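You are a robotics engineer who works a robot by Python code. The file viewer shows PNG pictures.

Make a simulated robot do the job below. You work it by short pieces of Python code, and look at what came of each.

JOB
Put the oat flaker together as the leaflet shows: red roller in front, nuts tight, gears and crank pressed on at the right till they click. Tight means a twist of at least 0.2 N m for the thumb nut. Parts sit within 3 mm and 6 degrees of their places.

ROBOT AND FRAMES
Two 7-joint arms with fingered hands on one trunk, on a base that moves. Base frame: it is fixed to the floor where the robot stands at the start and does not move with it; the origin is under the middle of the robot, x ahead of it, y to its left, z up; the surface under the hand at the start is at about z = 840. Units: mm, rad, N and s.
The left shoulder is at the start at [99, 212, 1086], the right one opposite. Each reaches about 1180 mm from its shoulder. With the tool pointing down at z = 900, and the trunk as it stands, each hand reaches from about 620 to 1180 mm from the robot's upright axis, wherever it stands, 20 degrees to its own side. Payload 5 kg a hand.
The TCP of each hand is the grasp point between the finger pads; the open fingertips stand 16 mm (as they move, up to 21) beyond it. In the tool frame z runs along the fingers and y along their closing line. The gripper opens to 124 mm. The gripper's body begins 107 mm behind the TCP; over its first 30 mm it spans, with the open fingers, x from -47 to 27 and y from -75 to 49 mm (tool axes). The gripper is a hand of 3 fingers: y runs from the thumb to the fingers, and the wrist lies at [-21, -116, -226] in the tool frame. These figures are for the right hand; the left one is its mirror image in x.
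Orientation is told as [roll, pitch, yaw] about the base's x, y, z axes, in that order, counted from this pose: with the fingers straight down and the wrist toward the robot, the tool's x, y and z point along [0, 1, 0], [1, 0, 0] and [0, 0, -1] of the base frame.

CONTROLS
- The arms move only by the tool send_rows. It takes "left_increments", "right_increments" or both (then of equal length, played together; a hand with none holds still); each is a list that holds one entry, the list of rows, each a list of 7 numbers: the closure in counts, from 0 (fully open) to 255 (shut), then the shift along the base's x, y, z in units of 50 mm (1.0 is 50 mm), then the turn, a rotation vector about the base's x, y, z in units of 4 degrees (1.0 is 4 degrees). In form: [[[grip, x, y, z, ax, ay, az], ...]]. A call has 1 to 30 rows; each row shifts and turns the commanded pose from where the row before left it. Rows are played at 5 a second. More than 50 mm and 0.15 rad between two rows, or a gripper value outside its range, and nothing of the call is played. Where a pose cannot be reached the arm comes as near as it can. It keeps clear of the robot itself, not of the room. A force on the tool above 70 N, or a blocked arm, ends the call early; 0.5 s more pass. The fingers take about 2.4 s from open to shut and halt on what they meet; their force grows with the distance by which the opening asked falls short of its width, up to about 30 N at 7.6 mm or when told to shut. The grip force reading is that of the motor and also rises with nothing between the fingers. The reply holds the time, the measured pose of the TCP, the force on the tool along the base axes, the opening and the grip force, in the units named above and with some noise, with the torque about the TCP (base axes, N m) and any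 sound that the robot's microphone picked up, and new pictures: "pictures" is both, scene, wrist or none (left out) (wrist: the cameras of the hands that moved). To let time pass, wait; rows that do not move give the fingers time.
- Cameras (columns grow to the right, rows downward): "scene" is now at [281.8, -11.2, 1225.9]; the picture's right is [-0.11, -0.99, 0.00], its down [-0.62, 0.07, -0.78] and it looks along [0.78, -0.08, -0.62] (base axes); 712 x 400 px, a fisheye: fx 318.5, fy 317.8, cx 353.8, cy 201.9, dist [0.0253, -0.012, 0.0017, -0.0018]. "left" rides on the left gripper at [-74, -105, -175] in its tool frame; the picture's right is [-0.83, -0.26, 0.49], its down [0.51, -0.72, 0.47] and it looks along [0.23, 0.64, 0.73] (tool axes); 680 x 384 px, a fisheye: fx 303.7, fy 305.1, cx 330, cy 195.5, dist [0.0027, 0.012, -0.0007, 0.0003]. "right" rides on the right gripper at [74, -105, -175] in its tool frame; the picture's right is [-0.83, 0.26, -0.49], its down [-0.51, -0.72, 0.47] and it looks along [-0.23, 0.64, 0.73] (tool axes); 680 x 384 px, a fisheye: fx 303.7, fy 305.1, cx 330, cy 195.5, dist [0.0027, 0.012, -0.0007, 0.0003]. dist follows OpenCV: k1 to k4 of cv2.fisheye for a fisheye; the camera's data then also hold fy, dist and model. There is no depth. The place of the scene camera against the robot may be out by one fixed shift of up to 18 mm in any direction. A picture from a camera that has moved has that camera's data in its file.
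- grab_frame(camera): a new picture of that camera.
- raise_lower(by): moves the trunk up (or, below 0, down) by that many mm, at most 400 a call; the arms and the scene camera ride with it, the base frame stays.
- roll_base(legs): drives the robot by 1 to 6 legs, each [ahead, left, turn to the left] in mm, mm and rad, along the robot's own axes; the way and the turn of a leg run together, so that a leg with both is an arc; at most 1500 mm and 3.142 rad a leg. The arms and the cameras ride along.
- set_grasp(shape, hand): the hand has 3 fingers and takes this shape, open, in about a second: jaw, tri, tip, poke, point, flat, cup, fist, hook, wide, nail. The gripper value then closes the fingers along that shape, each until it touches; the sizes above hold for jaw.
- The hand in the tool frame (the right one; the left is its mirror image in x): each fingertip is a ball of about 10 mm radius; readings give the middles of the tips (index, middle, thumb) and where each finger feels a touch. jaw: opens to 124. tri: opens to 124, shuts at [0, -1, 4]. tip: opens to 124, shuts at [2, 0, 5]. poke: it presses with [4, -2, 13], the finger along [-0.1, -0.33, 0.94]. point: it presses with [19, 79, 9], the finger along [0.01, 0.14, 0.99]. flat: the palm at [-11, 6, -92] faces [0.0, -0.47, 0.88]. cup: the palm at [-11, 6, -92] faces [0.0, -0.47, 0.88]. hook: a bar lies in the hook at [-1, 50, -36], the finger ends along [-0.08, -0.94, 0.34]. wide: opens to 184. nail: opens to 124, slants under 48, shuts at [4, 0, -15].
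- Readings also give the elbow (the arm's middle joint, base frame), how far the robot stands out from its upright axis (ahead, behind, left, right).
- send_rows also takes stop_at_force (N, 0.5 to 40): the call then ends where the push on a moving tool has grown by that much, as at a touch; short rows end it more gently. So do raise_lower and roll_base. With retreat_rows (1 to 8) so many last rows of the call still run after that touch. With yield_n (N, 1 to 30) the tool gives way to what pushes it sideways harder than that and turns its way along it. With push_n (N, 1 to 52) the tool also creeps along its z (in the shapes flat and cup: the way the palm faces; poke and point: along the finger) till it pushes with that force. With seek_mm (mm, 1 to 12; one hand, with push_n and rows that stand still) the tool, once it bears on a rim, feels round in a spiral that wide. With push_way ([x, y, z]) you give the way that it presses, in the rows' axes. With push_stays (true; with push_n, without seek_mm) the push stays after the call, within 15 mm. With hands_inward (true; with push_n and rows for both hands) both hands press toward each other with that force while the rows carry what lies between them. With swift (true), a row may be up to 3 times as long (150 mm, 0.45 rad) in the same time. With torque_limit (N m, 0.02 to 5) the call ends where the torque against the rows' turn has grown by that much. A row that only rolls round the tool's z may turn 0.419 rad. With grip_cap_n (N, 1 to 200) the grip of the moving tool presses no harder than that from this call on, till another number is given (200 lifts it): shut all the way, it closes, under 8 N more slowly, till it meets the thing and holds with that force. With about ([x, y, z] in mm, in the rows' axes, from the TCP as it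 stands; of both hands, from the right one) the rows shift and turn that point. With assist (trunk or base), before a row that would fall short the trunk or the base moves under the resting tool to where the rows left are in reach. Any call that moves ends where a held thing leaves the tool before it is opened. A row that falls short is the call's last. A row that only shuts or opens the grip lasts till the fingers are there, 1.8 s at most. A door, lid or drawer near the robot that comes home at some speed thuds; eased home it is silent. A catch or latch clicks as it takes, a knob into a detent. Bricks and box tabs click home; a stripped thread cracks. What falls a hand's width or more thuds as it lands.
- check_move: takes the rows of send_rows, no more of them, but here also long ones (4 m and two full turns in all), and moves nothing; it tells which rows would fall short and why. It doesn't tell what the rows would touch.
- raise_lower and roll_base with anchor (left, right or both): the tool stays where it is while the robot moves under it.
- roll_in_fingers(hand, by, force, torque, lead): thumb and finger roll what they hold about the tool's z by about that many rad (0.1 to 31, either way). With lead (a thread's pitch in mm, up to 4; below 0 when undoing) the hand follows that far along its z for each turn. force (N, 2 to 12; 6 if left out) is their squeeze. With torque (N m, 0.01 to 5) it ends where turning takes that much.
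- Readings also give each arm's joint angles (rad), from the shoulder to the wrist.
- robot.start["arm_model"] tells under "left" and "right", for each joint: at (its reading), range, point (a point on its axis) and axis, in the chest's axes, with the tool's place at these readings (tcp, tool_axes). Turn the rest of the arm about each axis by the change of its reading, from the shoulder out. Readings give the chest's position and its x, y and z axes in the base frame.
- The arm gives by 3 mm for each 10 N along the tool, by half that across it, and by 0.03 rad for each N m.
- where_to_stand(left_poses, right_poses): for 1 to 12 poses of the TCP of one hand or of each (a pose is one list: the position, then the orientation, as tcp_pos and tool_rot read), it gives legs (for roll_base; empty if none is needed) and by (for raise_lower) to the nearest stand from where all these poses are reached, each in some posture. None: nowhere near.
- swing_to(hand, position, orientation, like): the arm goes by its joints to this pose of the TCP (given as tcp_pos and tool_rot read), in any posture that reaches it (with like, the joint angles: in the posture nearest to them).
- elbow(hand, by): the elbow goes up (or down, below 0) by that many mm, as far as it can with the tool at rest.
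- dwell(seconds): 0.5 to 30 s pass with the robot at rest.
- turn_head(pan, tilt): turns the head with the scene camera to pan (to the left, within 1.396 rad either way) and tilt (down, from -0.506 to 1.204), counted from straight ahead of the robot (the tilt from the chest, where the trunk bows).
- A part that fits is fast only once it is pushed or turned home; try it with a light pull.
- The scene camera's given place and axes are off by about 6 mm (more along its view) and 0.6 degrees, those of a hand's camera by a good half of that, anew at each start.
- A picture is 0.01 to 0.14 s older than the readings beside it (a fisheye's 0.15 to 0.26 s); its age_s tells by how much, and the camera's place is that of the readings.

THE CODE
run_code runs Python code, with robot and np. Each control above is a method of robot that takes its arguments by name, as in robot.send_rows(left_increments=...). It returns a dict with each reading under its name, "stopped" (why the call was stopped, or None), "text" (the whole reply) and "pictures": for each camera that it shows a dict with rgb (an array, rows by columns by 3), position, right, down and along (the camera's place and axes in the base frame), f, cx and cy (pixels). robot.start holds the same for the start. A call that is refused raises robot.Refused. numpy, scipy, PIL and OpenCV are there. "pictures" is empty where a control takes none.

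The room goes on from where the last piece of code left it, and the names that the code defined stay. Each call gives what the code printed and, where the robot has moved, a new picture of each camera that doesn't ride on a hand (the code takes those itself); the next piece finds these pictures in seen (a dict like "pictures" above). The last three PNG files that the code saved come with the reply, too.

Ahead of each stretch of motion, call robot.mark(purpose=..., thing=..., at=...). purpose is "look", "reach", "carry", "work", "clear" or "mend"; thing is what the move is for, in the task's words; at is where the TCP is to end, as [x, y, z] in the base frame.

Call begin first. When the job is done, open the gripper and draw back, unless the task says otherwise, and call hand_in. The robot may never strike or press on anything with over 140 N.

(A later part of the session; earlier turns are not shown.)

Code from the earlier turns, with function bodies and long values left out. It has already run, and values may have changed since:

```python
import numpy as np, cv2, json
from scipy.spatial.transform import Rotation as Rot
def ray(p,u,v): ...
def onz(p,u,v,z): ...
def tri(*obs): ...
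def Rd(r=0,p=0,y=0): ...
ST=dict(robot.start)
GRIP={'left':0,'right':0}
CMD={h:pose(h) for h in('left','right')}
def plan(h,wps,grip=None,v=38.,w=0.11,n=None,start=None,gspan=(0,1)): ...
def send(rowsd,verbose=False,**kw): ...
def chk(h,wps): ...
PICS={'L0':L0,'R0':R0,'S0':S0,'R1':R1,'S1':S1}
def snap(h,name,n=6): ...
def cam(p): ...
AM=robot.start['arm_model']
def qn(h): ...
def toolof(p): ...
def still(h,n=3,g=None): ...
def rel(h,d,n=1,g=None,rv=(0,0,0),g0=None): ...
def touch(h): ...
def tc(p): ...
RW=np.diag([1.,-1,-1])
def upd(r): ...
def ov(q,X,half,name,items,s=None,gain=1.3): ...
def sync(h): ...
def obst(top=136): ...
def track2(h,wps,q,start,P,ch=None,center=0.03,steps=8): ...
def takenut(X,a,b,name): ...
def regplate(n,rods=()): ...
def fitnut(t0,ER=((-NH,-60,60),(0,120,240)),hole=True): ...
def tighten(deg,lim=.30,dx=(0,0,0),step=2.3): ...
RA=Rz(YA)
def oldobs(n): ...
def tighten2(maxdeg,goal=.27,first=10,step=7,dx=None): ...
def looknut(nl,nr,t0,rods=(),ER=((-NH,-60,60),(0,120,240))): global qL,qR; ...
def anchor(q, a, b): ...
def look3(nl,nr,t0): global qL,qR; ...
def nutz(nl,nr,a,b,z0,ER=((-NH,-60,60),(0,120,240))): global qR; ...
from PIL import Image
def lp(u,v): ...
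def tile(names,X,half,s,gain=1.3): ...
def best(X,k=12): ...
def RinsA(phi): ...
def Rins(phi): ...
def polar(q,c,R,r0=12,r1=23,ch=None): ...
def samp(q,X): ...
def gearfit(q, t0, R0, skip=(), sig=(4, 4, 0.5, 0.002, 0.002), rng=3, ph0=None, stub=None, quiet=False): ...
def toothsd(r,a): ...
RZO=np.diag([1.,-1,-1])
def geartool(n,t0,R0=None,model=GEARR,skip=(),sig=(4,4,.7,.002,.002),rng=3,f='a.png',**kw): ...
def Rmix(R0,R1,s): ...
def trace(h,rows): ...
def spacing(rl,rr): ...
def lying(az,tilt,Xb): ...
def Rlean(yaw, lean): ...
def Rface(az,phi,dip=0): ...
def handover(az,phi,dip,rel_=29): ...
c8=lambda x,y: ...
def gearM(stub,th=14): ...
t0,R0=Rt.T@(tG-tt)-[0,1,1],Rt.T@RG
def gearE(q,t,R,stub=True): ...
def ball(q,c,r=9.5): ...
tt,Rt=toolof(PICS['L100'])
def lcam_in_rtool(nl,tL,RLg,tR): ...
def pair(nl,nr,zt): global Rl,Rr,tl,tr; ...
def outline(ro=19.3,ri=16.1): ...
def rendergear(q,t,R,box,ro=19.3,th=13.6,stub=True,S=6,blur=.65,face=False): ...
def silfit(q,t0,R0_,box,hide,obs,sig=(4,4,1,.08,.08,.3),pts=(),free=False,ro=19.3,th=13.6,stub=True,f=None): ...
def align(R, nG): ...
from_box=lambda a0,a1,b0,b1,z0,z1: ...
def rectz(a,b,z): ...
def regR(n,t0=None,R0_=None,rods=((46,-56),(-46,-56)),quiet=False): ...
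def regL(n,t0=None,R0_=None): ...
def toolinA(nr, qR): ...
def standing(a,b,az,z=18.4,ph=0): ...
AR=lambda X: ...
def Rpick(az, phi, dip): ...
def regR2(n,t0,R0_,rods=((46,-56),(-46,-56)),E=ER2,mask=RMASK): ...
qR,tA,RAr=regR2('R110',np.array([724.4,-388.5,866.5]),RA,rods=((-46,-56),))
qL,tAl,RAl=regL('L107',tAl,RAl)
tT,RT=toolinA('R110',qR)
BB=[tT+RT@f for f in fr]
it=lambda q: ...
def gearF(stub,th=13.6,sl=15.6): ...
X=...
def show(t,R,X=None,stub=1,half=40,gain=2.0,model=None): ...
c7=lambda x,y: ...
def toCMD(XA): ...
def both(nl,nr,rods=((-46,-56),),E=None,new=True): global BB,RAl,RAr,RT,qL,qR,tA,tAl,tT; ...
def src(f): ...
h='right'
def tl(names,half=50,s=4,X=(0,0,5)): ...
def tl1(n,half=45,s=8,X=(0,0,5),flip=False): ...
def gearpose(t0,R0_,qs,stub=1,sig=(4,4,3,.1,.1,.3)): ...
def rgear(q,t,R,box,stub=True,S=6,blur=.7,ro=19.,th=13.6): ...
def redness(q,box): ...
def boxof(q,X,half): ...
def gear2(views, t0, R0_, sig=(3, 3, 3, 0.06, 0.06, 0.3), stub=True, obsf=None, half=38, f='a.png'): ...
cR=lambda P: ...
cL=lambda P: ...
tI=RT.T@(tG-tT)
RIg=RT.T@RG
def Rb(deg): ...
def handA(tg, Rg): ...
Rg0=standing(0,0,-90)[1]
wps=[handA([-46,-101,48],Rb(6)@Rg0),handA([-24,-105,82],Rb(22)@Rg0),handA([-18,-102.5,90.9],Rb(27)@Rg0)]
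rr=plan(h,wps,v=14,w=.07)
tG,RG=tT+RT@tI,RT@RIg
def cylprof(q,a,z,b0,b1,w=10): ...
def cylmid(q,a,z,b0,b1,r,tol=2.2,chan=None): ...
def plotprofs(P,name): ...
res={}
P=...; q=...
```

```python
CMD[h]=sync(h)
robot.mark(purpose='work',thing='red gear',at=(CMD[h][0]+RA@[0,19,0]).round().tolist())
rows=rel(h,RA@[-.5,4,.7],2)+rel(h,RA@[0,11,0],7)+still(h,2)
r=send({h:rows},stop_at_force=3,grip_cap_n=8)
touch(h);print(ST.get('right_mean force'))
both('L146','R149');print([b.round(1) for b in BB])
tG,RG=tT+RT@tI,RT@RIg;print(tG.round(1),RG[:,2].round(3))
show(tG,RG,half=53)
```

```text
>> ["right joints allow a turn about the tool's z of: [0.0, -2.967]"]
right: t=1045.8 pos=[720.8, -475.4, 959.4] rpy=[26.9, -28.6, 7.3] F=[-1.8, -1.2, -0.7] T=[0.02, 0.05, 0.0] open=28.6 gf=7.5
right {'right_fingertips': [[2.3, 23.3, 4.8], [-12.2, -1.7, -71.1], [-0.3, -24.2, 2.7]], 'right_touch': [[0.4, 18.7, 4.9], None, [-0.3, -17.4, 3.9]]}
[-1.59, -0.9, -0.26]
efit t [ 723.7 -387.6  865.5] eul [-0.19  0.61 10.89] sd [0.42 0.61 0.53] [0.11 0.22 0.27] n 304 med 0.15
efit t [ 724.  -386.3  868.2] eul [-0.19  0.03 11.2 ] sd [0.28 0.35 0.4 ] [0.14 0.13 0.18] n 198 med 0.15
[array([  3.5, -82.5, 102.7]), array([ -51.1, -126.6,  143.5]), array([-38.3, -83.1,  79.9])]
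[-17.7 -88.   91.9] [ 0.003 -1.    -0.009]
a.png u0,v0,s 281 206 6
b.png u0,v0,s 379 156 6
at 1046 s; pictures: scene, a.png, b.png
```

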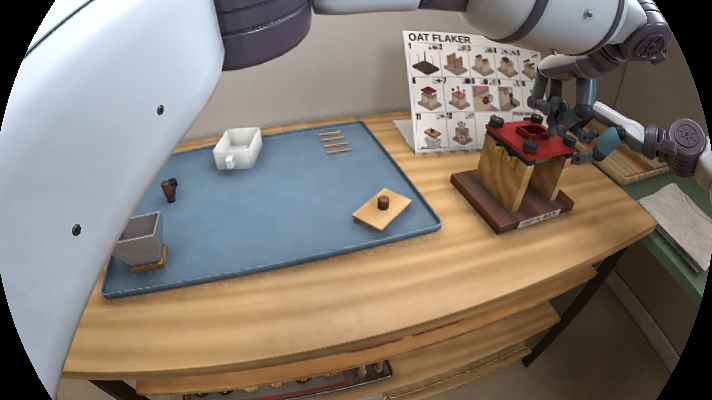

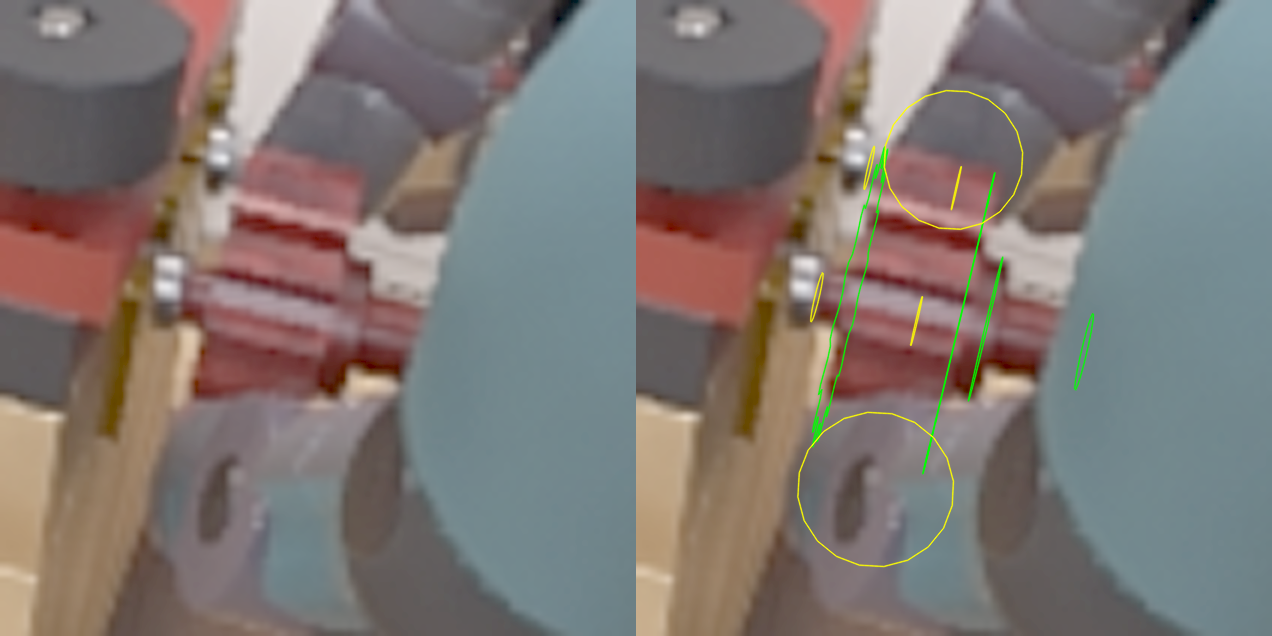

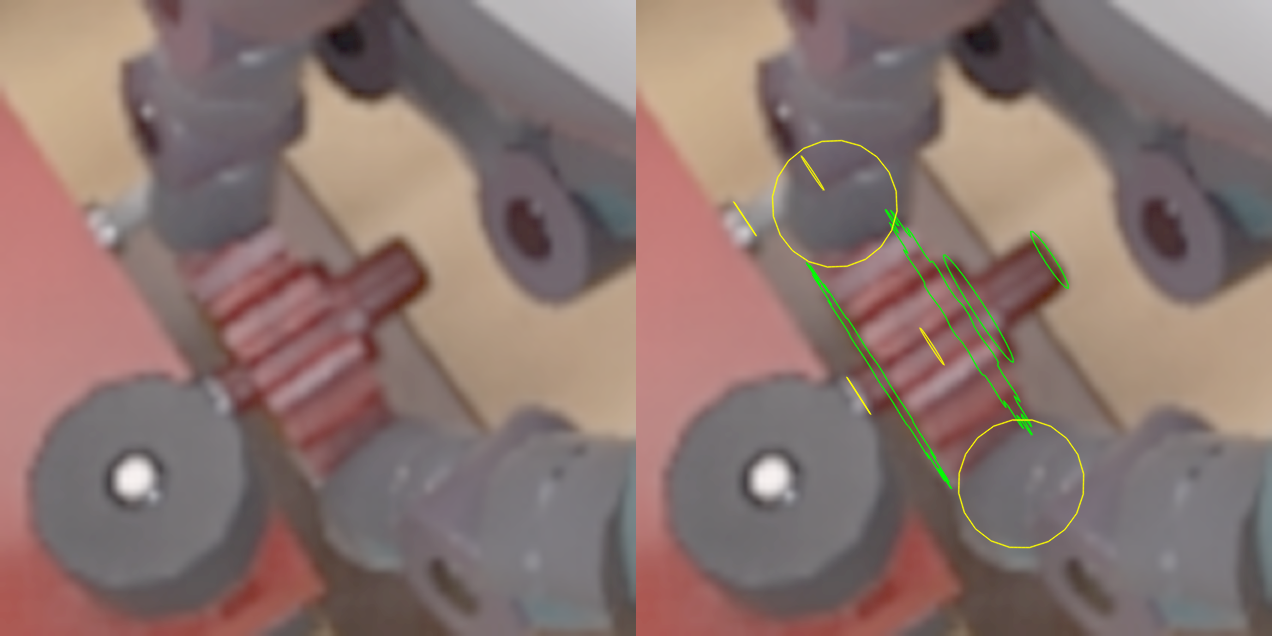

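```python
rows=rel(h,RA@[-.6,2,-.2],2)+rel(h,RA@[0,6,0],6)+still(h,2)
r=send({h:rows},stop_at_force=7,grip_cap_n=8)
touch(h);print(ST.get('right_mean force'))
both('L147','R150');print([b.round(1) for b in BB])
tG,RG=tT+RT@tI,RT@RIg;print(tG.round(1),RG[:,2].round(3))
show(tG,RG,half=53)
```

```text
DEV right [-0.2 -2.8  1.8] 0.004
  >> ["right joints allow a turn about the tool's z of: [0.0, -2.967]"]
right: t=1048.0 pos=[718.0, -470.5, 960.9] rpy=[26.8, -28.7, 7.2] F=[1.2, -4.0, -0.8] T=[-0.04, 0.01, 0.02] open=28.2 gf=8.5
right {'right_fingertips': [[0.8, 23.6, 5.1], [-12.2, -1.7, -71.1], [-1.4, -22.9, 3.4]], 'right_touch': [[0.2, 17.8, 5.9], None, [-0.3, -16.3, 5.4]]}
[0.97, -3.62, -0.95]
efit t [ 723.6 -387.3  865.7] eul [-0.15  0.61 11.32] sd [0.46 0.65 0.51] [0.11 0.22 0.32] n 273 med 0.11
efit t [ 723.9 -385.9  868.2] eul [-0.13 -0.04 11.16] sd [0.27 0.31 0.32] [0.14 0.13 0.17] n 199 med 0.17
[array([  1.4, -79.4, 102.3]), array([ -54.3, -121.8,  143.7]), array([-39.5, -79.1,  79.9])]
[-20.4 -83.5  92.2] [-0.007 -1.    -0.011]
a.png u0,v0,s 281 206 6
b.png u0,v0,s 376 162 6
at 1048 s; pictures: scene, a.png, b.png
```

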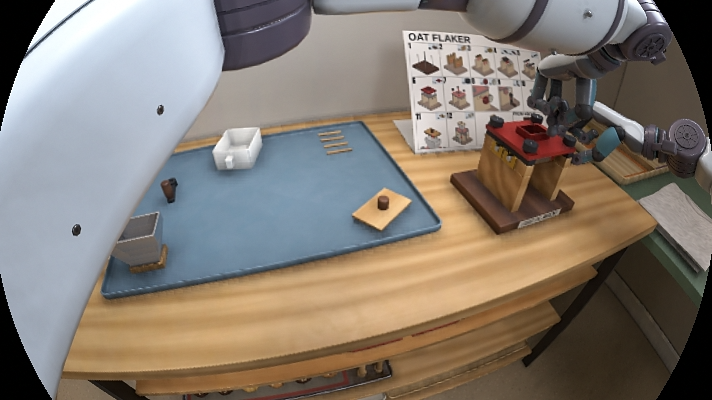

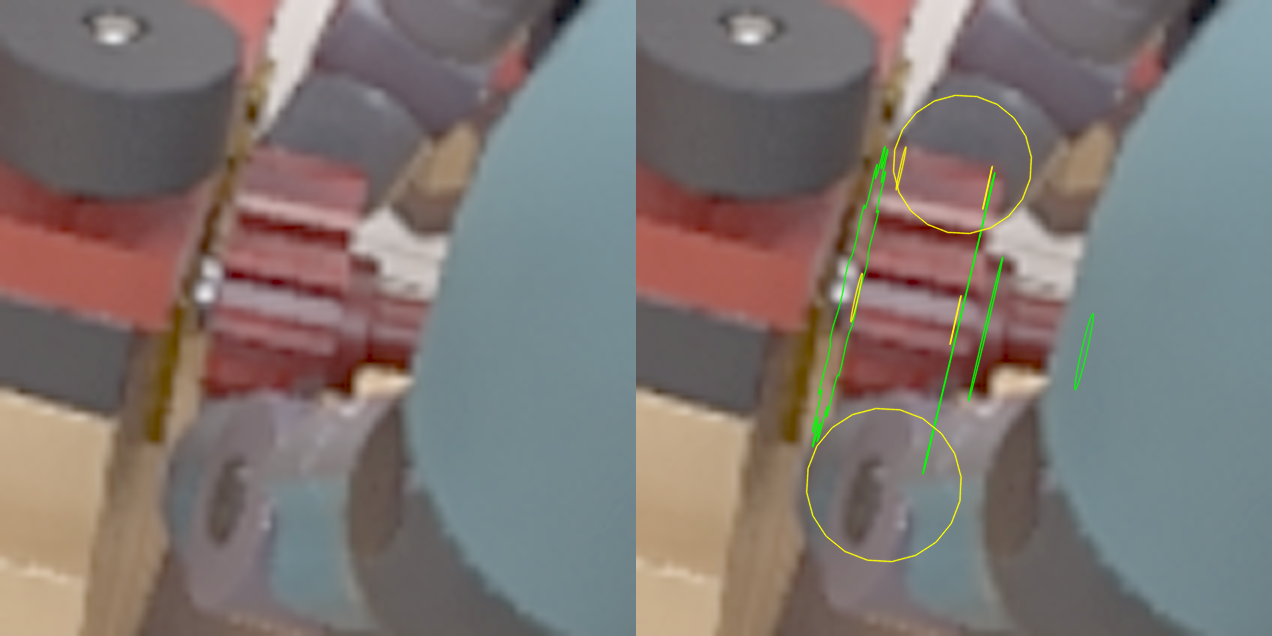

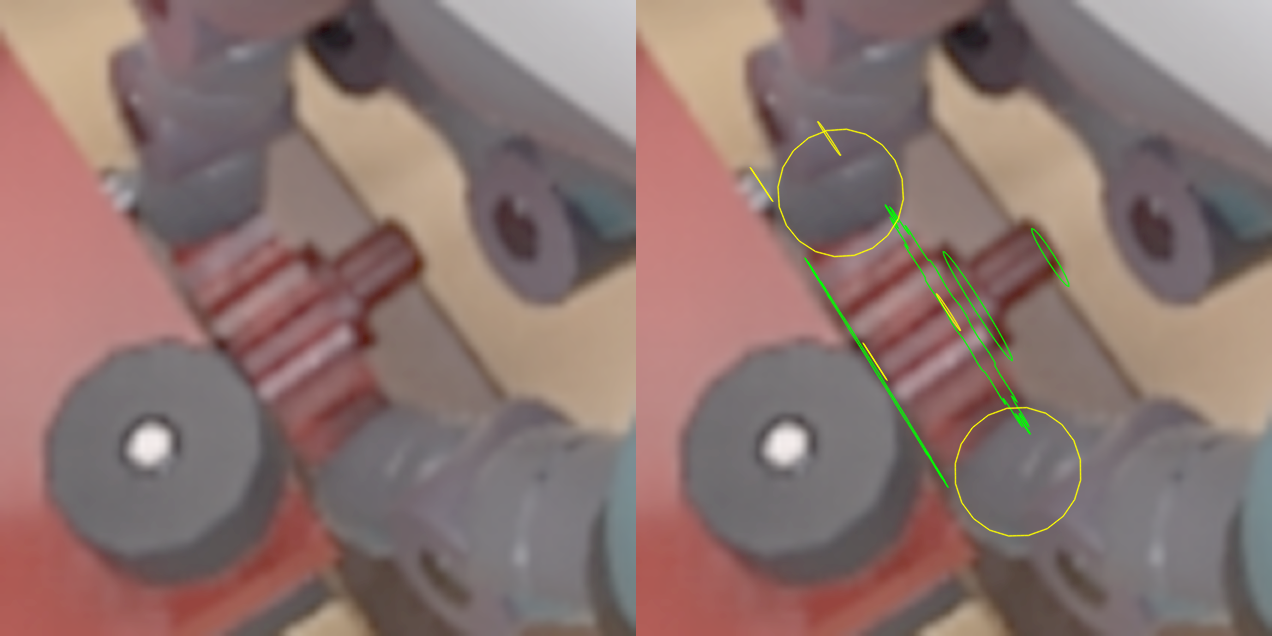

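```python
bw=(RA@[0,1,0]).round(3).tolist()
r=send({h:still(h,8)},push_n=8,push_way=bw,grip_cap_n=8,verbose=True)
touch(h);print(ST.get('right_mean force'))
both('L148','R151');print([b.round(1) for b in BB])
tG,RG=standing(-18,-84.1,-90,90.9)
show(tG,RG,half=40)
```

```text
t: 1050.1
left_tcp_pos: [691.1, -396.6, 1014.6]
left_tool_rot: [-0.007, -0.004, 0.123]
left_force: [-0.5, -0.2, 0.1]
left_mean force: [0.06, 0.03, -0.25]
left_wrist_torque: [-0.01, -0.02, 0.02]
left_opening: 0.2
left_finger_force: 0.1
left_shape: poke
left_fingertips: [[-4.2, 3.6, 4.7], [12.3, -4.9, -57.0], [-8.6, -4.5, -50.3]]
left_joint angles: [2.534, -0.264, -1.593, 1.288, 1.26, -1.613, 1.662]
left_elbow: [527.1, 54.6, 1232.7]
right_tcp_pos: [715.9, -467.8, 963.6]
right_tool_rot: [0.469, -0.504, 0.126]
right_force: [-4.1, -5.3, 7.6]
right_mean force: [-0.22, -5.82, 1.72]
right_wrist_torque: [0.02, 0.09, -0.01]
right_opening: 29.8
right_finger_force: 8.1
right_shape: tip
right_fingertips: [[1.1, 25.5, 4.6], [-12.2, -1.7, -71.1], [0.6, -23.5, 3.5]]
right_touch: [-, -, [7.0, -27.0, 11.9]]
right_joint angles: [1.564, 1.649, -0.993, 1.897, 2.327, -0.368, -0.351]
right_elbow: [103.3, -689.2, 1105.6]
right joints allow a turn about the tool's z of: [0.0, -2.967]
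trunk travel left (down, up): [-274.0, 289.0]
robot x, y, heading: [2.3, 0.5, -0.003]
stands out: [755.0, 298.0, 292.0, 779.0]
chest position: [81.8, -0.1, 1097.9]
chest axes: [[0.8077, 0.0, -0.5896], [0.0002, 1.0, 0.0002], [0.5896, -0.0003, 0.8077]]
head pan, tilt: [-0.106, 0.672]
heard: snap
right: t=1050.1 pos=[715.9, -467.8, 963.6] rpy=[26.9, -28.9, 7.2] F=[-4.1, -5.3, 7.6] T=[0.02, 0.09, -0.01] open=29.8 gf=8.1
right {'right_fingertips': [[1.1, 25.5, 4.6], [-12.2, -1.7, -71.1], [0.6, -23.5, 3.5]], 'right_touch': [None, None, [7.0, -27.0, 11.9]]}
[-0.22, -5.82, 1.72]
efit t [ 724.7 -388.4  865.5] eul [-0.13  0.66 11.32] sd [0.46 0.64 0.52] [0.12 0.23 0.32] n 265 med 0.11
efit t [ 724.  -386.3  866.2] eul [-0.12  0.02 11.14] sd [0.27 0.31 0.32] [0.14 0.13 0.18] n 197 med 0.19
[array([  0.4, -76.1, 107.8]), array([ -56.7, -118.4,  147.9]), array([-42.6, -74. ,  84.3])]
a.png u0,v0,s 299 223 8
b.png u0,v0,s 389 172 8
at 1050 s; pictures: scene, a.png, b.png
```

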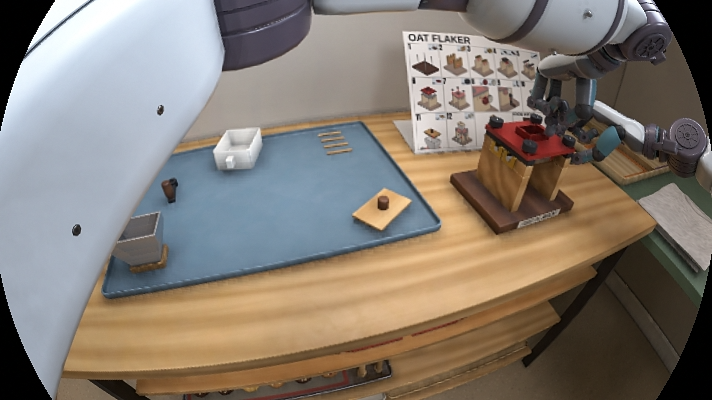

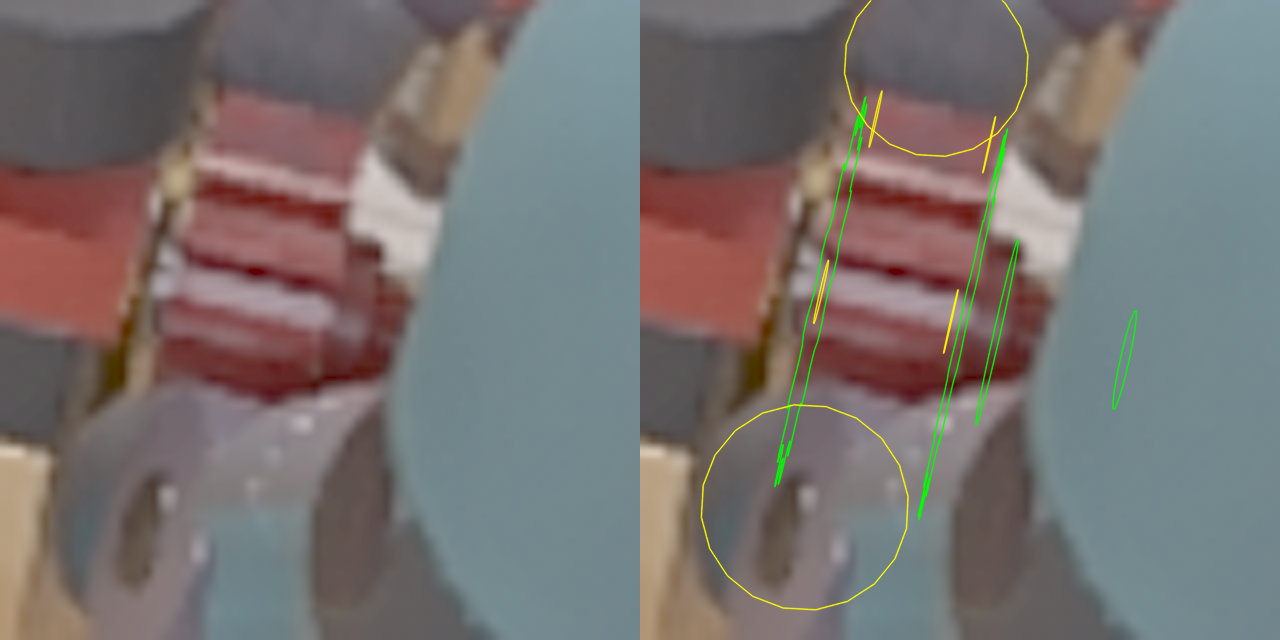

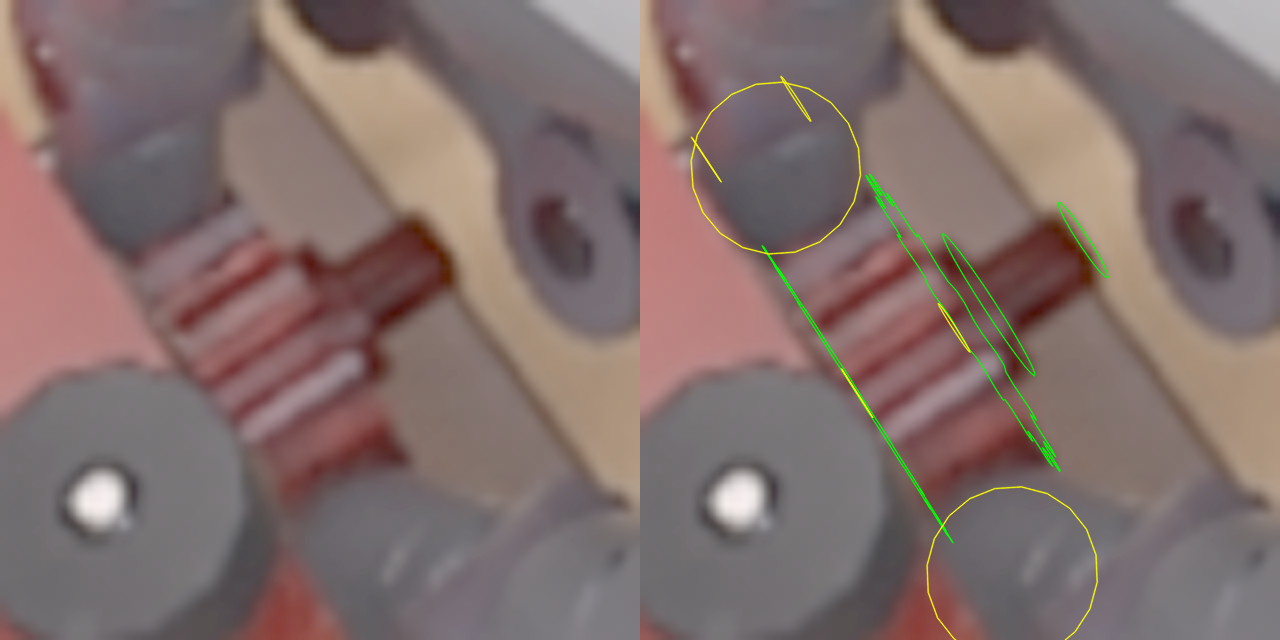

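```python
robot.mark(purpose='work',thing='red gear (light pull)',at=(CMD[h][0]+RA@[0,-7,0]).round().tolist())
r=send({h:rel(h,RA@[0,-7.5,0],5)+still(h,3)},grip_cap_n=8)
touch(h);print(ST.get('right_mean force'))
both('L149','R152');print([b.round(1) for b in BB])
tG,RG=standing(-18,-83.3,-90,90.9)
show(tG,RG,half=40)
```

```text
DEV right [-0.8  5.5 -1.6] 0.005
  >> ["right joints allow a turn about the tool's z of: [0.0, -2.967]"]
right: t=1051.8 pos=[716.6, -469.7, 962.0] rpy=[26.9, -28.7, 7.4] F=[-2.1, 3.9, 5.9] T=[0.0, -0.02, 0.04] open=27.4 gf=7.8
right {'right_fingertips': [[2.1, 20.9, 4.5], [-12.2, -1.7, -71.1], [0.9, -22.1, 2.8]], 'right_touch': [[1.2, 17.5, 5.6], None, [0.8, -15.0, 4.0]]}
[-2.2, 3.59, 6.28]
efit t [ 722.8 -387.   864.5] eul [-0.17  0.68 11.2 ] sd [0.46 0.65 0.53] [0.11 0.22 0.32] n 268 med 0.11
efit t [ 723.2 -386.3  868.4] eul [-0.1  -0.   11.07] sd [0.27 0.31 0.32] [0.14 0.13 0.17] n 198 med 0.16
[array([ -2. , -77.1, 104.8]), array([ -54.6, -120.8,  146.6]), array([-40. , -76.3,  84.5])]
a.png u0,v0,s 295 222 8
b.png u0,v0,s 389 173 8
at 1052 s; pictures: scene, a.png, b.png
```

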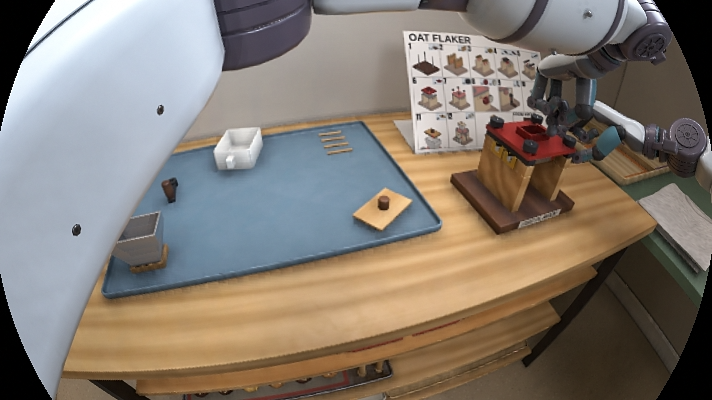

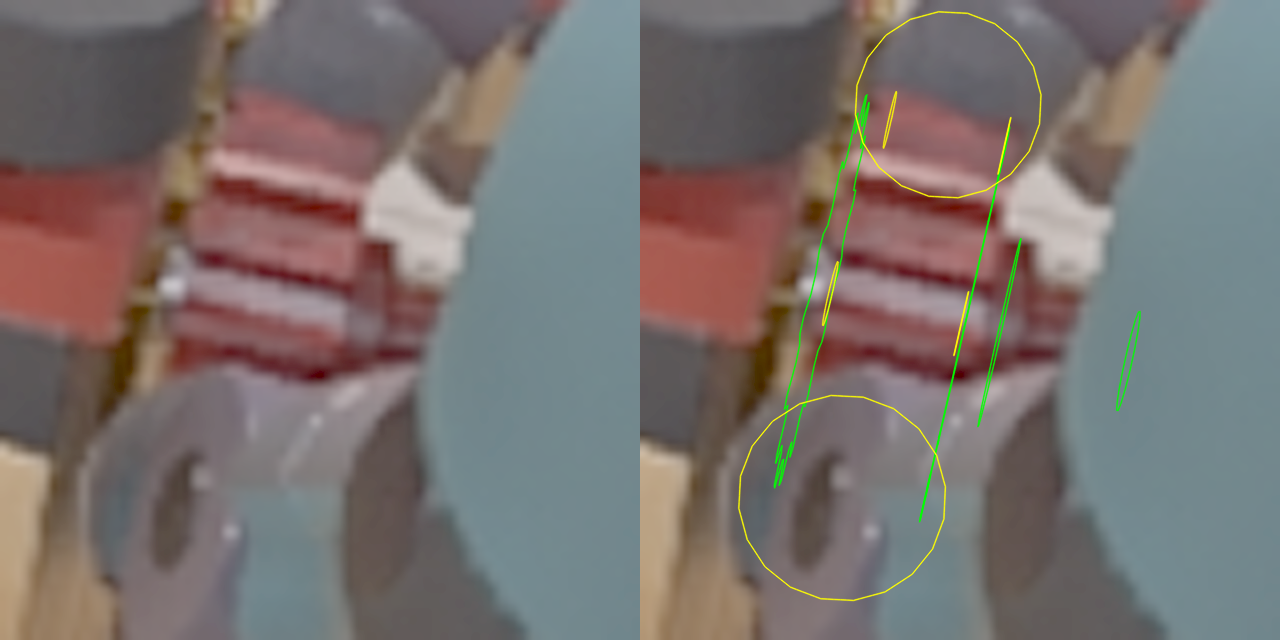

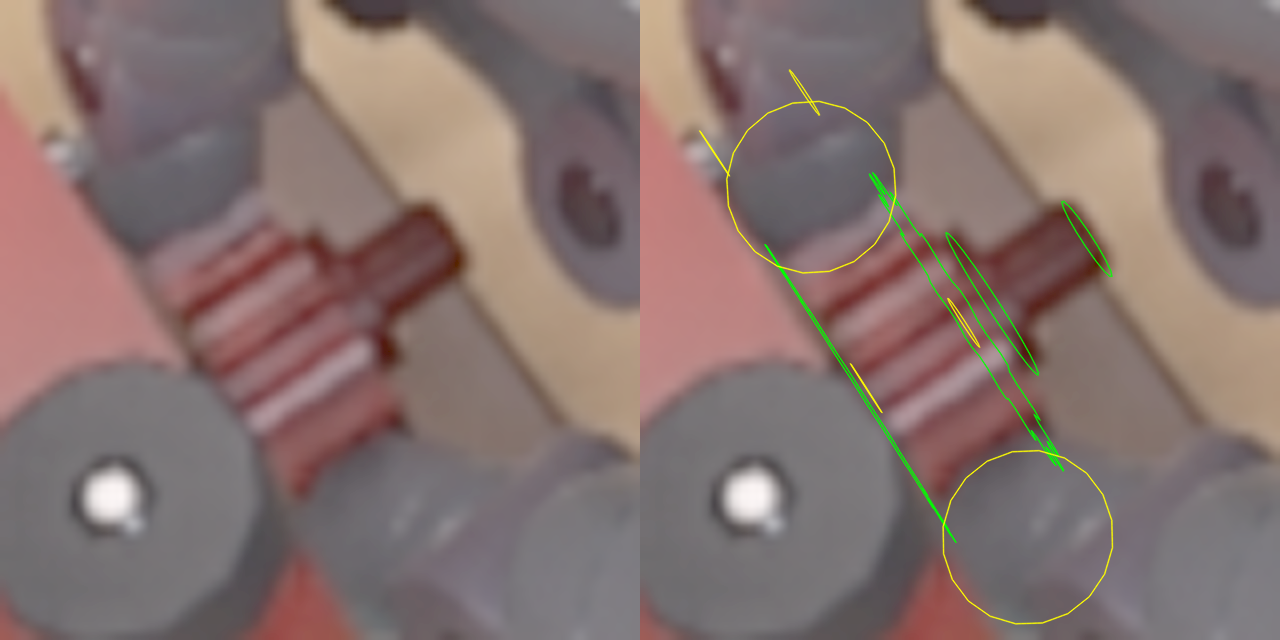

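```python
CMD[h]=sync(h);CMD['left']=sync('left')
HOP=np.array([(638,360,925),(657,267,925),(600,256,925),(583,350,925),(647,313,925),(790,321,893)],float)
PO=np.vstack([obst(),HOP])
for yaw in(80,100):
    Rw=Rd(0,0,yaw)
    wr=[(CMD[h][0]+RA@[0,-28,20],None),((735,-470,1075),Rd(18,-18,12)),((735,-150,1100),Rd(0,0,35)),((705,270,1010),Rd(0,0,yaw-8)),((691,348,925),Rw),((691,348,862),Rw)]
    print(yaw);q_=track2(h,wr,qn(h),CMD[h],PO)
wl=[((695,-385,1060),None),((715,-100,1100),Rd(0,0,3)),((720,560,1050),Rd(0,0,0))]
track2('left',wl,qn('left'),CMD['left'],PO)
print(AM[h]['rg'])
```

```text
80
[ 722. -497.  982.] [ 27. -29.   7.] [ 1.65  1.64 -1.03  1.82  2.38 -0.46 -0.4 ] err 0.0 cam 108 el [ 106. -690. 1104.] clear 55 290
[ 735. -470. 1075.] [ 18. -18.  12.] [ 1.8   1.47 -0.81  1.78  1.82 -0.95  0.12] err 0.0 cam 108 el [ 179. -683. 1079.] clear 85 300
[ 735. -150. 1100.] [ 0.  0. 35.] [ 2.16  0.84 -0.98  1.87  1.46 -1.52  0.39] err 0.0 cam 108 el [ 441. -547. 1093.] clear 136 305
[ 705.  270. 1010.] [ 0.  0. 72.] [ 2.15  0.14 -1.18  1.55  1.43 -1.31  0.12] err 0.0 cam 108 el [ 578. -244. 1075.] clear 70 316
[691. 348. 925.] [ 0.  0. 80.] [ 2.07  0.01 -1.27  1.43  1.41 -1.2  -0.02] err 0.0 cam 108 el [ 575. -181. 1035.] clear 80 324
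[691. 348. 862.] [ 0.  0. 80.] [ 2.01  0.02 -1.32  1.44  1.36 -1.14 -0.03] err 0.0 cam 108 el [ 571. -187. 1003.] clear 24 312
100
[ 722. -497.  982.] [ 27. -29.   7.] [ 1.65  1.64 -1.03  1.82  2.38 -0.46 -0.4 ] err 0.0 cam 108 el [ 106. -690. 1104.] clear 55 290
[ 735. -470. 1075.] [ 18. -18.  12.] [ 1.8   1.47 -0.81  1.78  1.82 -0.95  0.12] err 0.0 cam 108 el [ 179. -683. 1079.] clear 85 300
[ 735. -150. 1100.] [ 0.  0. 35.] [ 2.16  0.84 -0.98  1.87  1.46 -1.52  0.39] err 0.0 cam 108 el [ 441. -547. 1093.] clear 136 305
[ 705.  270. 1010.] [ 0.  0. 92.] [ 2.13  0.1  -1.14  1.42  1.63 -1.36 -0.31] err 0.0 cam 98 el [ 578. -225. 1066.] clear 64 315
[691. 348. 925.] [  0.   0. 100.] [ 2.06 -0.04 -1.22  1.29  1.62 -1.29 -0.47] err 0.0 cam 94 el [ 573. -158. 1031.] clear 82 326
[691. 348. 862.] [  0.   0. 100.] [ 2.   -0.02 -1.28  1.3   1.59 -1.22 -0.5 ] err 0.0 cam 96 el [ 569. -165. 1000.] clear 28 315
[ 695. -385. 1060.] [-0. -0.  7.] [ 2.57 -0.25 -1.55  1.27  1.28 -1.65  1.61] err 0.0 cam 108 el [ 523.   62. 1252.] clear 101 316
[ 715. -100. 1100.] [0. 0. 3.] [ 2.58  0.36 -1.49  1.8   1.32 -1.64  1.47] err 0.0 cam 108 el [ 525.  347. 1260.] clear 136 323
[ 720.  560. 1050.] [0. 0. 0.] [ 2.39  1.42 -1.38  1.73  1.46 -1.33  0.32] err 0.0 cam 108 el [ 204.  680. 1113.] clear 219 369
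[[-1.15192  2.96706]
 [-0.40143  2.56563]
 [-2.56563  2.56563]
 [ 0.03491  2.51327]
 [-2.86234  2.86234]
 [-2.00713  2.00713]
 [-3.00197  3.00197]]
at 1052 s; pictures: none, as the robot has not moved
```

```python
Rw=Rd(0,0,98)
wr=[(CMD[h][0]+RA@[0,-28,14],None),((738,-478,1065),Rd(18,-18,12)),((735,-150,1100),Rd(0,0,35)),((703,280,1005),Rd(0,0,90)),((691,348,925),Rw)]
g0=GRIP[h];GRIP[h]=160
rr=plan(h,wr,v=42,w=.11,grip=146,gspan=(.3,.6));GRIP[h]=g0
wl=[((697,-375,1062),None),((715,-100,1100),Rd(0,0,3)),((720,560,1050),Rd(0,0,0))]
rl=plan('left',wl,v=44)
print(len(rr),len(rl),spacing(rl,rr))
```

```text
28 26 [64, 90, 77, 59, 76, 93, 103, 107, 103, 94, 86, 80, 81, 94, 107, 118, 120, 123, 126, 130, 136, 143, 152, 163, 169, 159, 148, 144]
at 1052 s; pictures: none, as the robot has not moved
```

```python
robot.mark(purpose='clear',thing='red gear',at=(CMD[h][0]+RA@[0,-28,14]).round().tolist())
r=send({h:still(h,1,160)},grip_cap_n=8)
robot.mark(purpose='reach',thing='white gear',at=[691,348,925])
r=send({h:rr,'left':rl})
r=send({h:still(h,2)})
snap('right','R153');snap('left','L150')
for n,f in(('R153','a.png'),('L150','b.png')):
    Image.fromarray(np.clip(PICS[n]['rgb']*1.2,0,255).astype(np.uint8)).resize((1360,768),Image.BICUBIC).save(f)
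```

```text
>> ["right joints allow a turn about the tool's z of: [0.0, -2.967]"]
right: t=1054.5 pos=[717.5, -470.6, 963.6] rpy=[26.9, -28.7, 7.4] F=[-0.2, 0.5, -0.5] T=[0.0, 0.02, -0.01] open=47.0 gf=0.1
DEV right [ 1.2 -3.5 -3.4] 0.002
  >> ["left joints allow a turn about the tool's z of: [1.92, -1.92]", "right joints allow a turn about the tool's z of: [2.793, -1.222]"]
right: t=1060.6 pos=[692.2, 344.5, 921.6] rpy=[-0.1, 0.1, 97.9] F=[0.1, 0.5, -0.2] T=[0.02, -0.03, -0.01] open=53.2 gf=0.0
left: t=1060.6 pos=[721.3, 558.4, 1048.8] rpy=[0.0, -0.1, 0.1] F=[1.2, -0.1, -0.5] T=[0.0, -0.03, -0.03] open=0.2 gf=0.0
DEV right [ 1.4 -3.7 -3.2] 0.002
  >> ["right joints allow a turn about the tool's z of: [2.793, -1.222]"]
right: t=1061.0 pos=[692.4, 344.3, 921.8] rpy=[-0.1, 0.0, 97.9] F=[-0.2, 0.3, -0.5] T=[-0.01, 0.05, 0.02] open=53.2 gf=0.0
at 1061 s; pictures: scene, a.png, b.png
```

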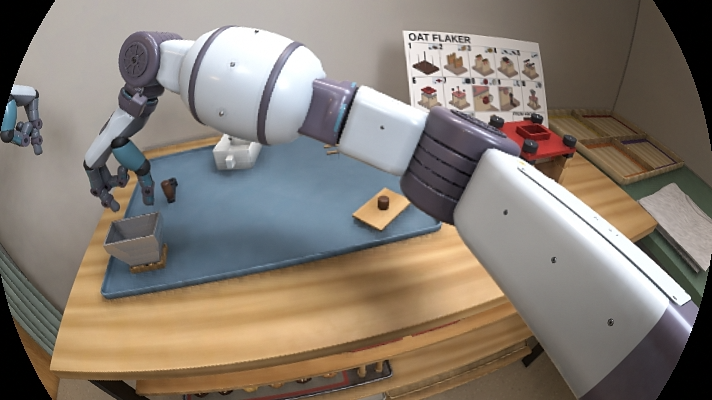

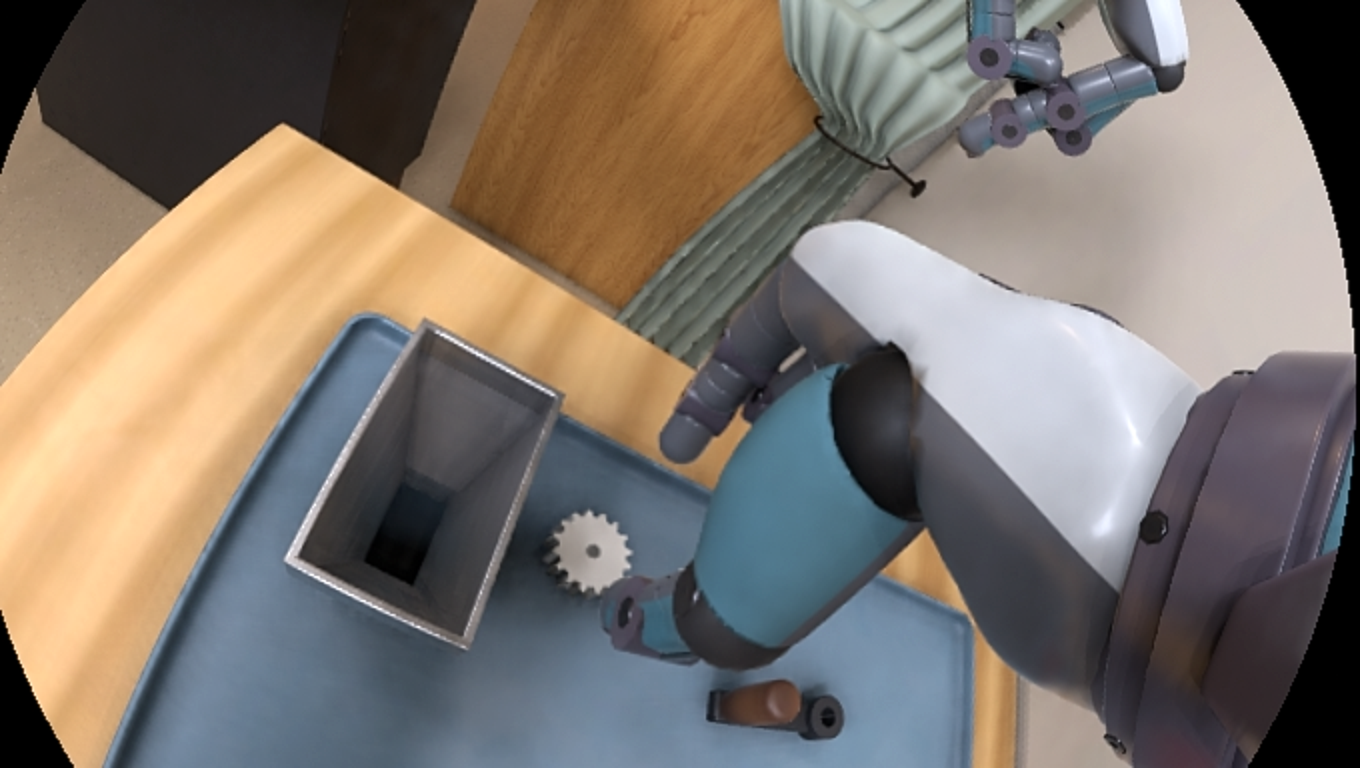

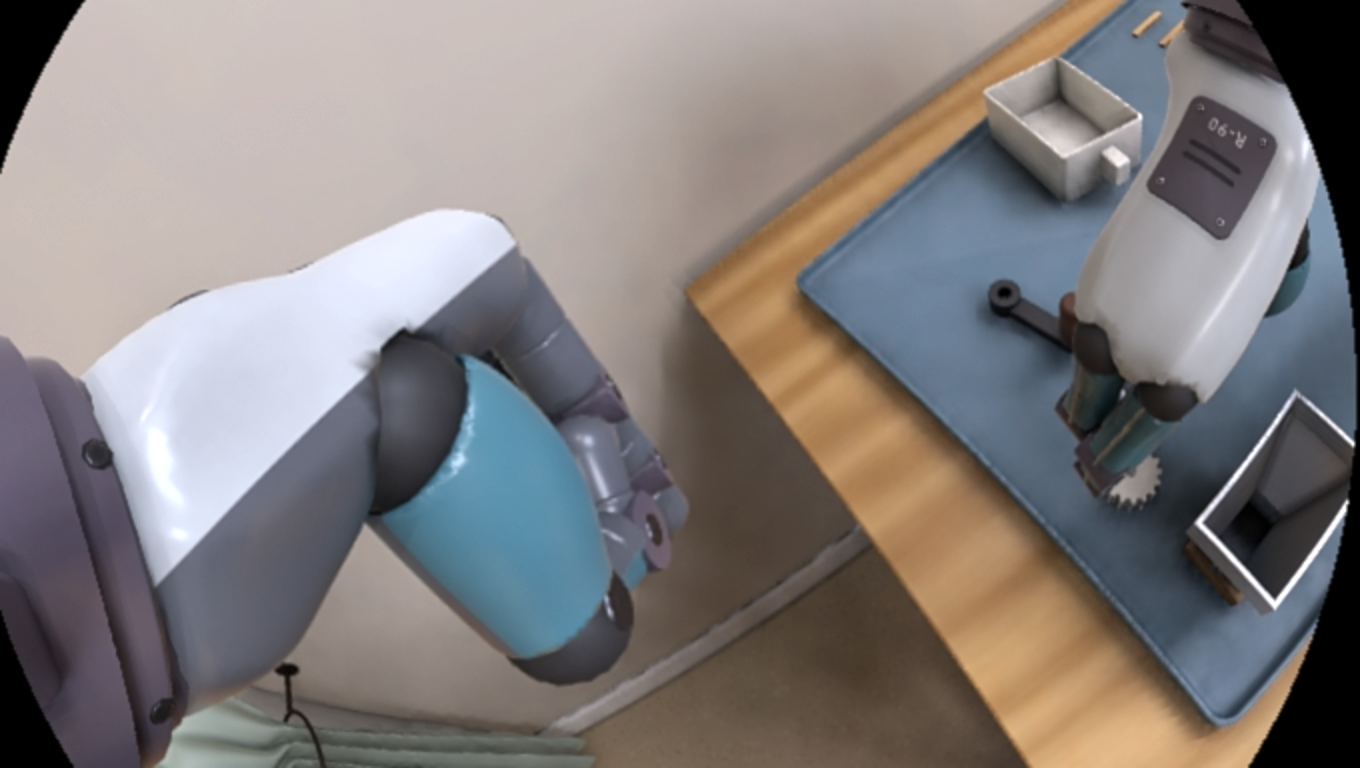

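```python
CMD[h]=sync(h)
q=tc(PICS['R153']);X=onz(cam('R153'),(296.2,275.2),860.) ;tt,Rt=toolof(PICS['R153']);t0=Rt.T@(X-tt);print(X.round(1),t0.round(1),RZO)
tW,RW=gearfit(q,t0,RZO,skip=(),sig=(4,4,3,.002,.002),rng=2)
ov(q,tW,40,'a.png',[(gearF(0),tW,RW,(0,255,0))],s=8,gain=1.2)
print(tt+Rt@tW)
```

```text
Traceback (most recent call last):
  File "code334", line 2, in <module>
    q=tc(PICS['R153']);X=onz(cam('R153'),(296.2,275.2),860.) ;tt,Rt=toolof(PICS['R153']);t0=Rt.T@(X-tt);print(X.round(1),t0.round(1),RZO)
                         ~~~^^^^^^^^^^^^^^^^^^^^^^^^^^^^^^^^
TypeError: onz() missing 1 required positional argument: 'z'
at 1061 s; pictures: none, as the robot has not moved
```

```python
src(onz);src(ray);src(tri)
q=tc(PICS['R153']);X=onz(cam('R153'),296.2,275.2,860.) ;tt,Rt=toolof(PICS['R153']);t0=Rt.T@(X-tt);print(X.round(1),t0.round(1),RZO)
tW,RW=gearfit(q,t0,RZO,skip=(),sig=(4,4,3,.002,.002),rng=2)
ov(q,tW,40,'a.png',[(gearF(0),tW,RW,(0,255,0))],s=8,gain=1.2)
print(tt+Rt@tW)
```

```text
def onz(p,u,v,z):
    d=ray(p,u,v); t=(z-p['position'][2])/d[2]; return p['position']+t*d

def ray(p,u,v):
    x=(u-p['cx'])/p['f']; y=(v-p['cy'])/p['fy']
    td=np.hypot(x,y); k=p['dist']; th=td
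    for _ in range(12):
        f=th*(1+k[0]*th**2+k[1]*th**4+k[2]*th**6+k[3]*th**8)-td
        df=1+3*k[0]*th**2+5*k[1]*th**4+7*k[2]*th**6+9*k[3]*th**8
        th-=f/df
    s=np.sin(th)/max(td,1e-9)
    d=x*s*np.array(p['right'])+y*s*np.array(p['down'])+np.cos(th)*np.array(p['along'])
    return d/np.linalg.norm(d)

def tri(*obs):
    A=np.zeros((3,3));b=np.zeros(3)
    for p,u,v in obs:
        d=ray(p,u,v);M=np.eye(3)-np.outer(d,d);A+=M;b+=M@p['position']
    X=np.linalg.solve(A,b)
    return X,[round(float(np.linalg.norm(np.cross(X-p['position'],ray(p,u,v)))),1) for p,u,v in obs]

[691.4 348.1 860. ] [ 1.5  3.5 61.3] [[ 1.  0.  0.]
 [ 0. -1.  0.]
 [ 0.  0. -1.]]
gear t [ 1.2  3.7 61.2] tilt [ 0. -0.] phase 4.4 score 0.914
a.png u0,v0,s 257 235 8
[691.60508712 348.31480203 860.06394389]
at 1061 s; pictures: a.png
```

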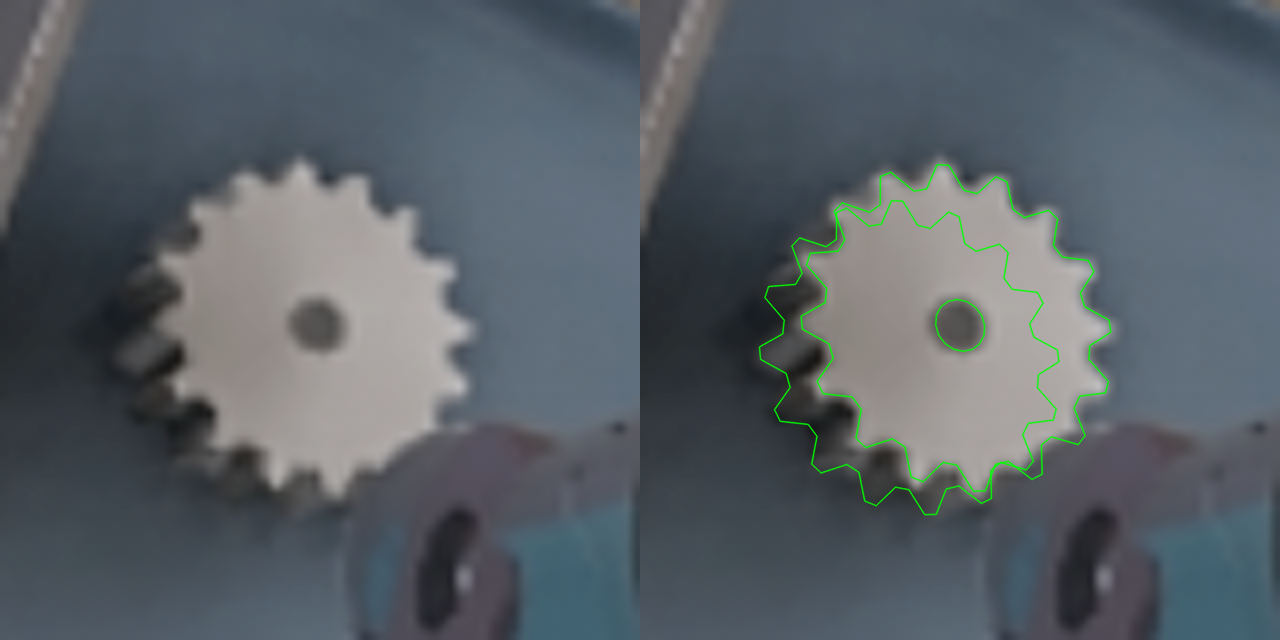

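```python
p,R=CMD[h];G=p+R@tW
Rn=R@Rot.from_rotvec([np.radians(-1.6),0,0]).as_matrix()
PCw=np.array([1.0,.6,2.])
tg=G-Rn@PCw
robot.mark(purpose='reach',thing='white gear',at=tg.round().tolist())
r=send({h:plan(h,[(tg+[0,0,6],Rn)],v=12,grip=158)+still(h,3,158)})
touch(h)
p_=snap(h,'R154');q=tc(p_);Rz0=Rn.T@R@RZO
tW,RW=gearfit(q,PCw+[0,0,6],Rz0,skip=((55,130),),sig=(4,4,2,.002,.002),rng=3)
ov(q,tW,50,'a.png',[(gearF(0),tW,RW,(0,255,0))],s=6,gain=1.2)
```

```text
>> ["right joints allow a turn about the tool's z of: [2.793, -1.222]"]
right: t=1063.1 pos=[693.3, 345.8, 868.8] rpy=[-0.5, -1.5, 97.9] F=[0.6, -0.2, 0.1] T=[0.0, -0.04, 0.01] open=47.7 gf=0.0
right {'right_fingertips': [[0.7, 33.5, 4.4], [-12.2, -3.7, -56.5], [-0.2, -33.7, 3.3]]}
gear t [2.1 1.2 8.2] tilt [ 0. -0.] phase 4.1 score 0.947
a.png u0,v0,s 273 209 6
at 1063 s; pictures: scene, a.png
```

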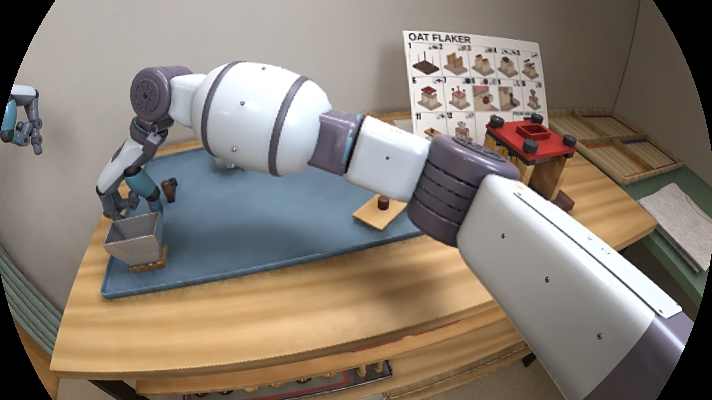

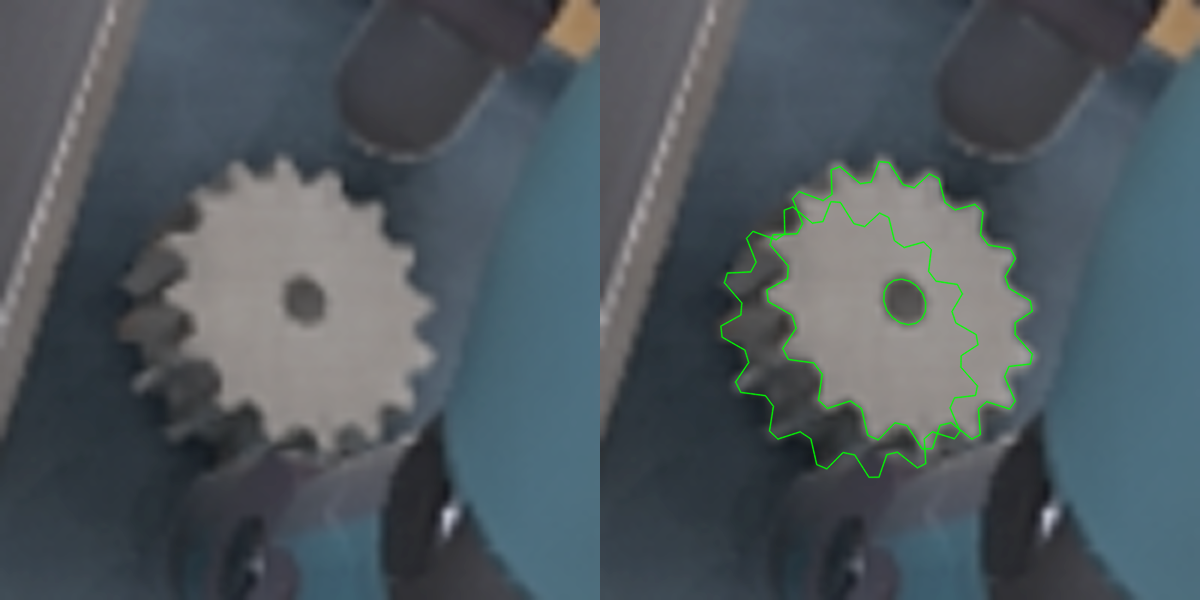

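```python
CMD[h]=sync(h);p,R=CMD[h]
rows=rel(h,R@[.8,.4,0]+[0,0,-3.5],2,g=164)+rel(h,(0,0,-6),5,g=164,g0=164)
r=send({h:rows},stop_at_force=2.5)
touch(h)
p_=snap(h,'R155');q=tc(p_)
tW,RW=gearfit(q,PCw,Rz0,skip=((55,130),),sig=(4,4,2,.002,.002),rng=3)
ov(q,tW,50,'a.png',[(gearF(0),tW,RW,(0,255,0))],s=6,gain=1.2)
```

```text
DEV right [-1.7  1.7  3.4] 0.003
  >> ["right joints allow a turn about the tool's z of: [2.793, -1.222]"]
right: t=1064.9 pos=[690.7, 348.2, 862.8] rpy=[-0.6, -1.4, 97.9] F=[0.9, 0.1, 1.4] T=[-0.07, 0.05, -0.02] open=43.7 gf=0.1
right {'right_fingertips': [[0.4, 30.9, 5.5], [-12.6, -4.0, -57.0], [-0.1, -33.4, 3.4]], 'right_touch': [None, None, [5.1, -38.0, 16.2]]}
gear t [-0.4  1.3  2.3] tilt [-0. -0.] phase 4.1 score 0.931
a.png u0,v0,s 280 208 6
at 1065 s; pictures: scene, a.png
```

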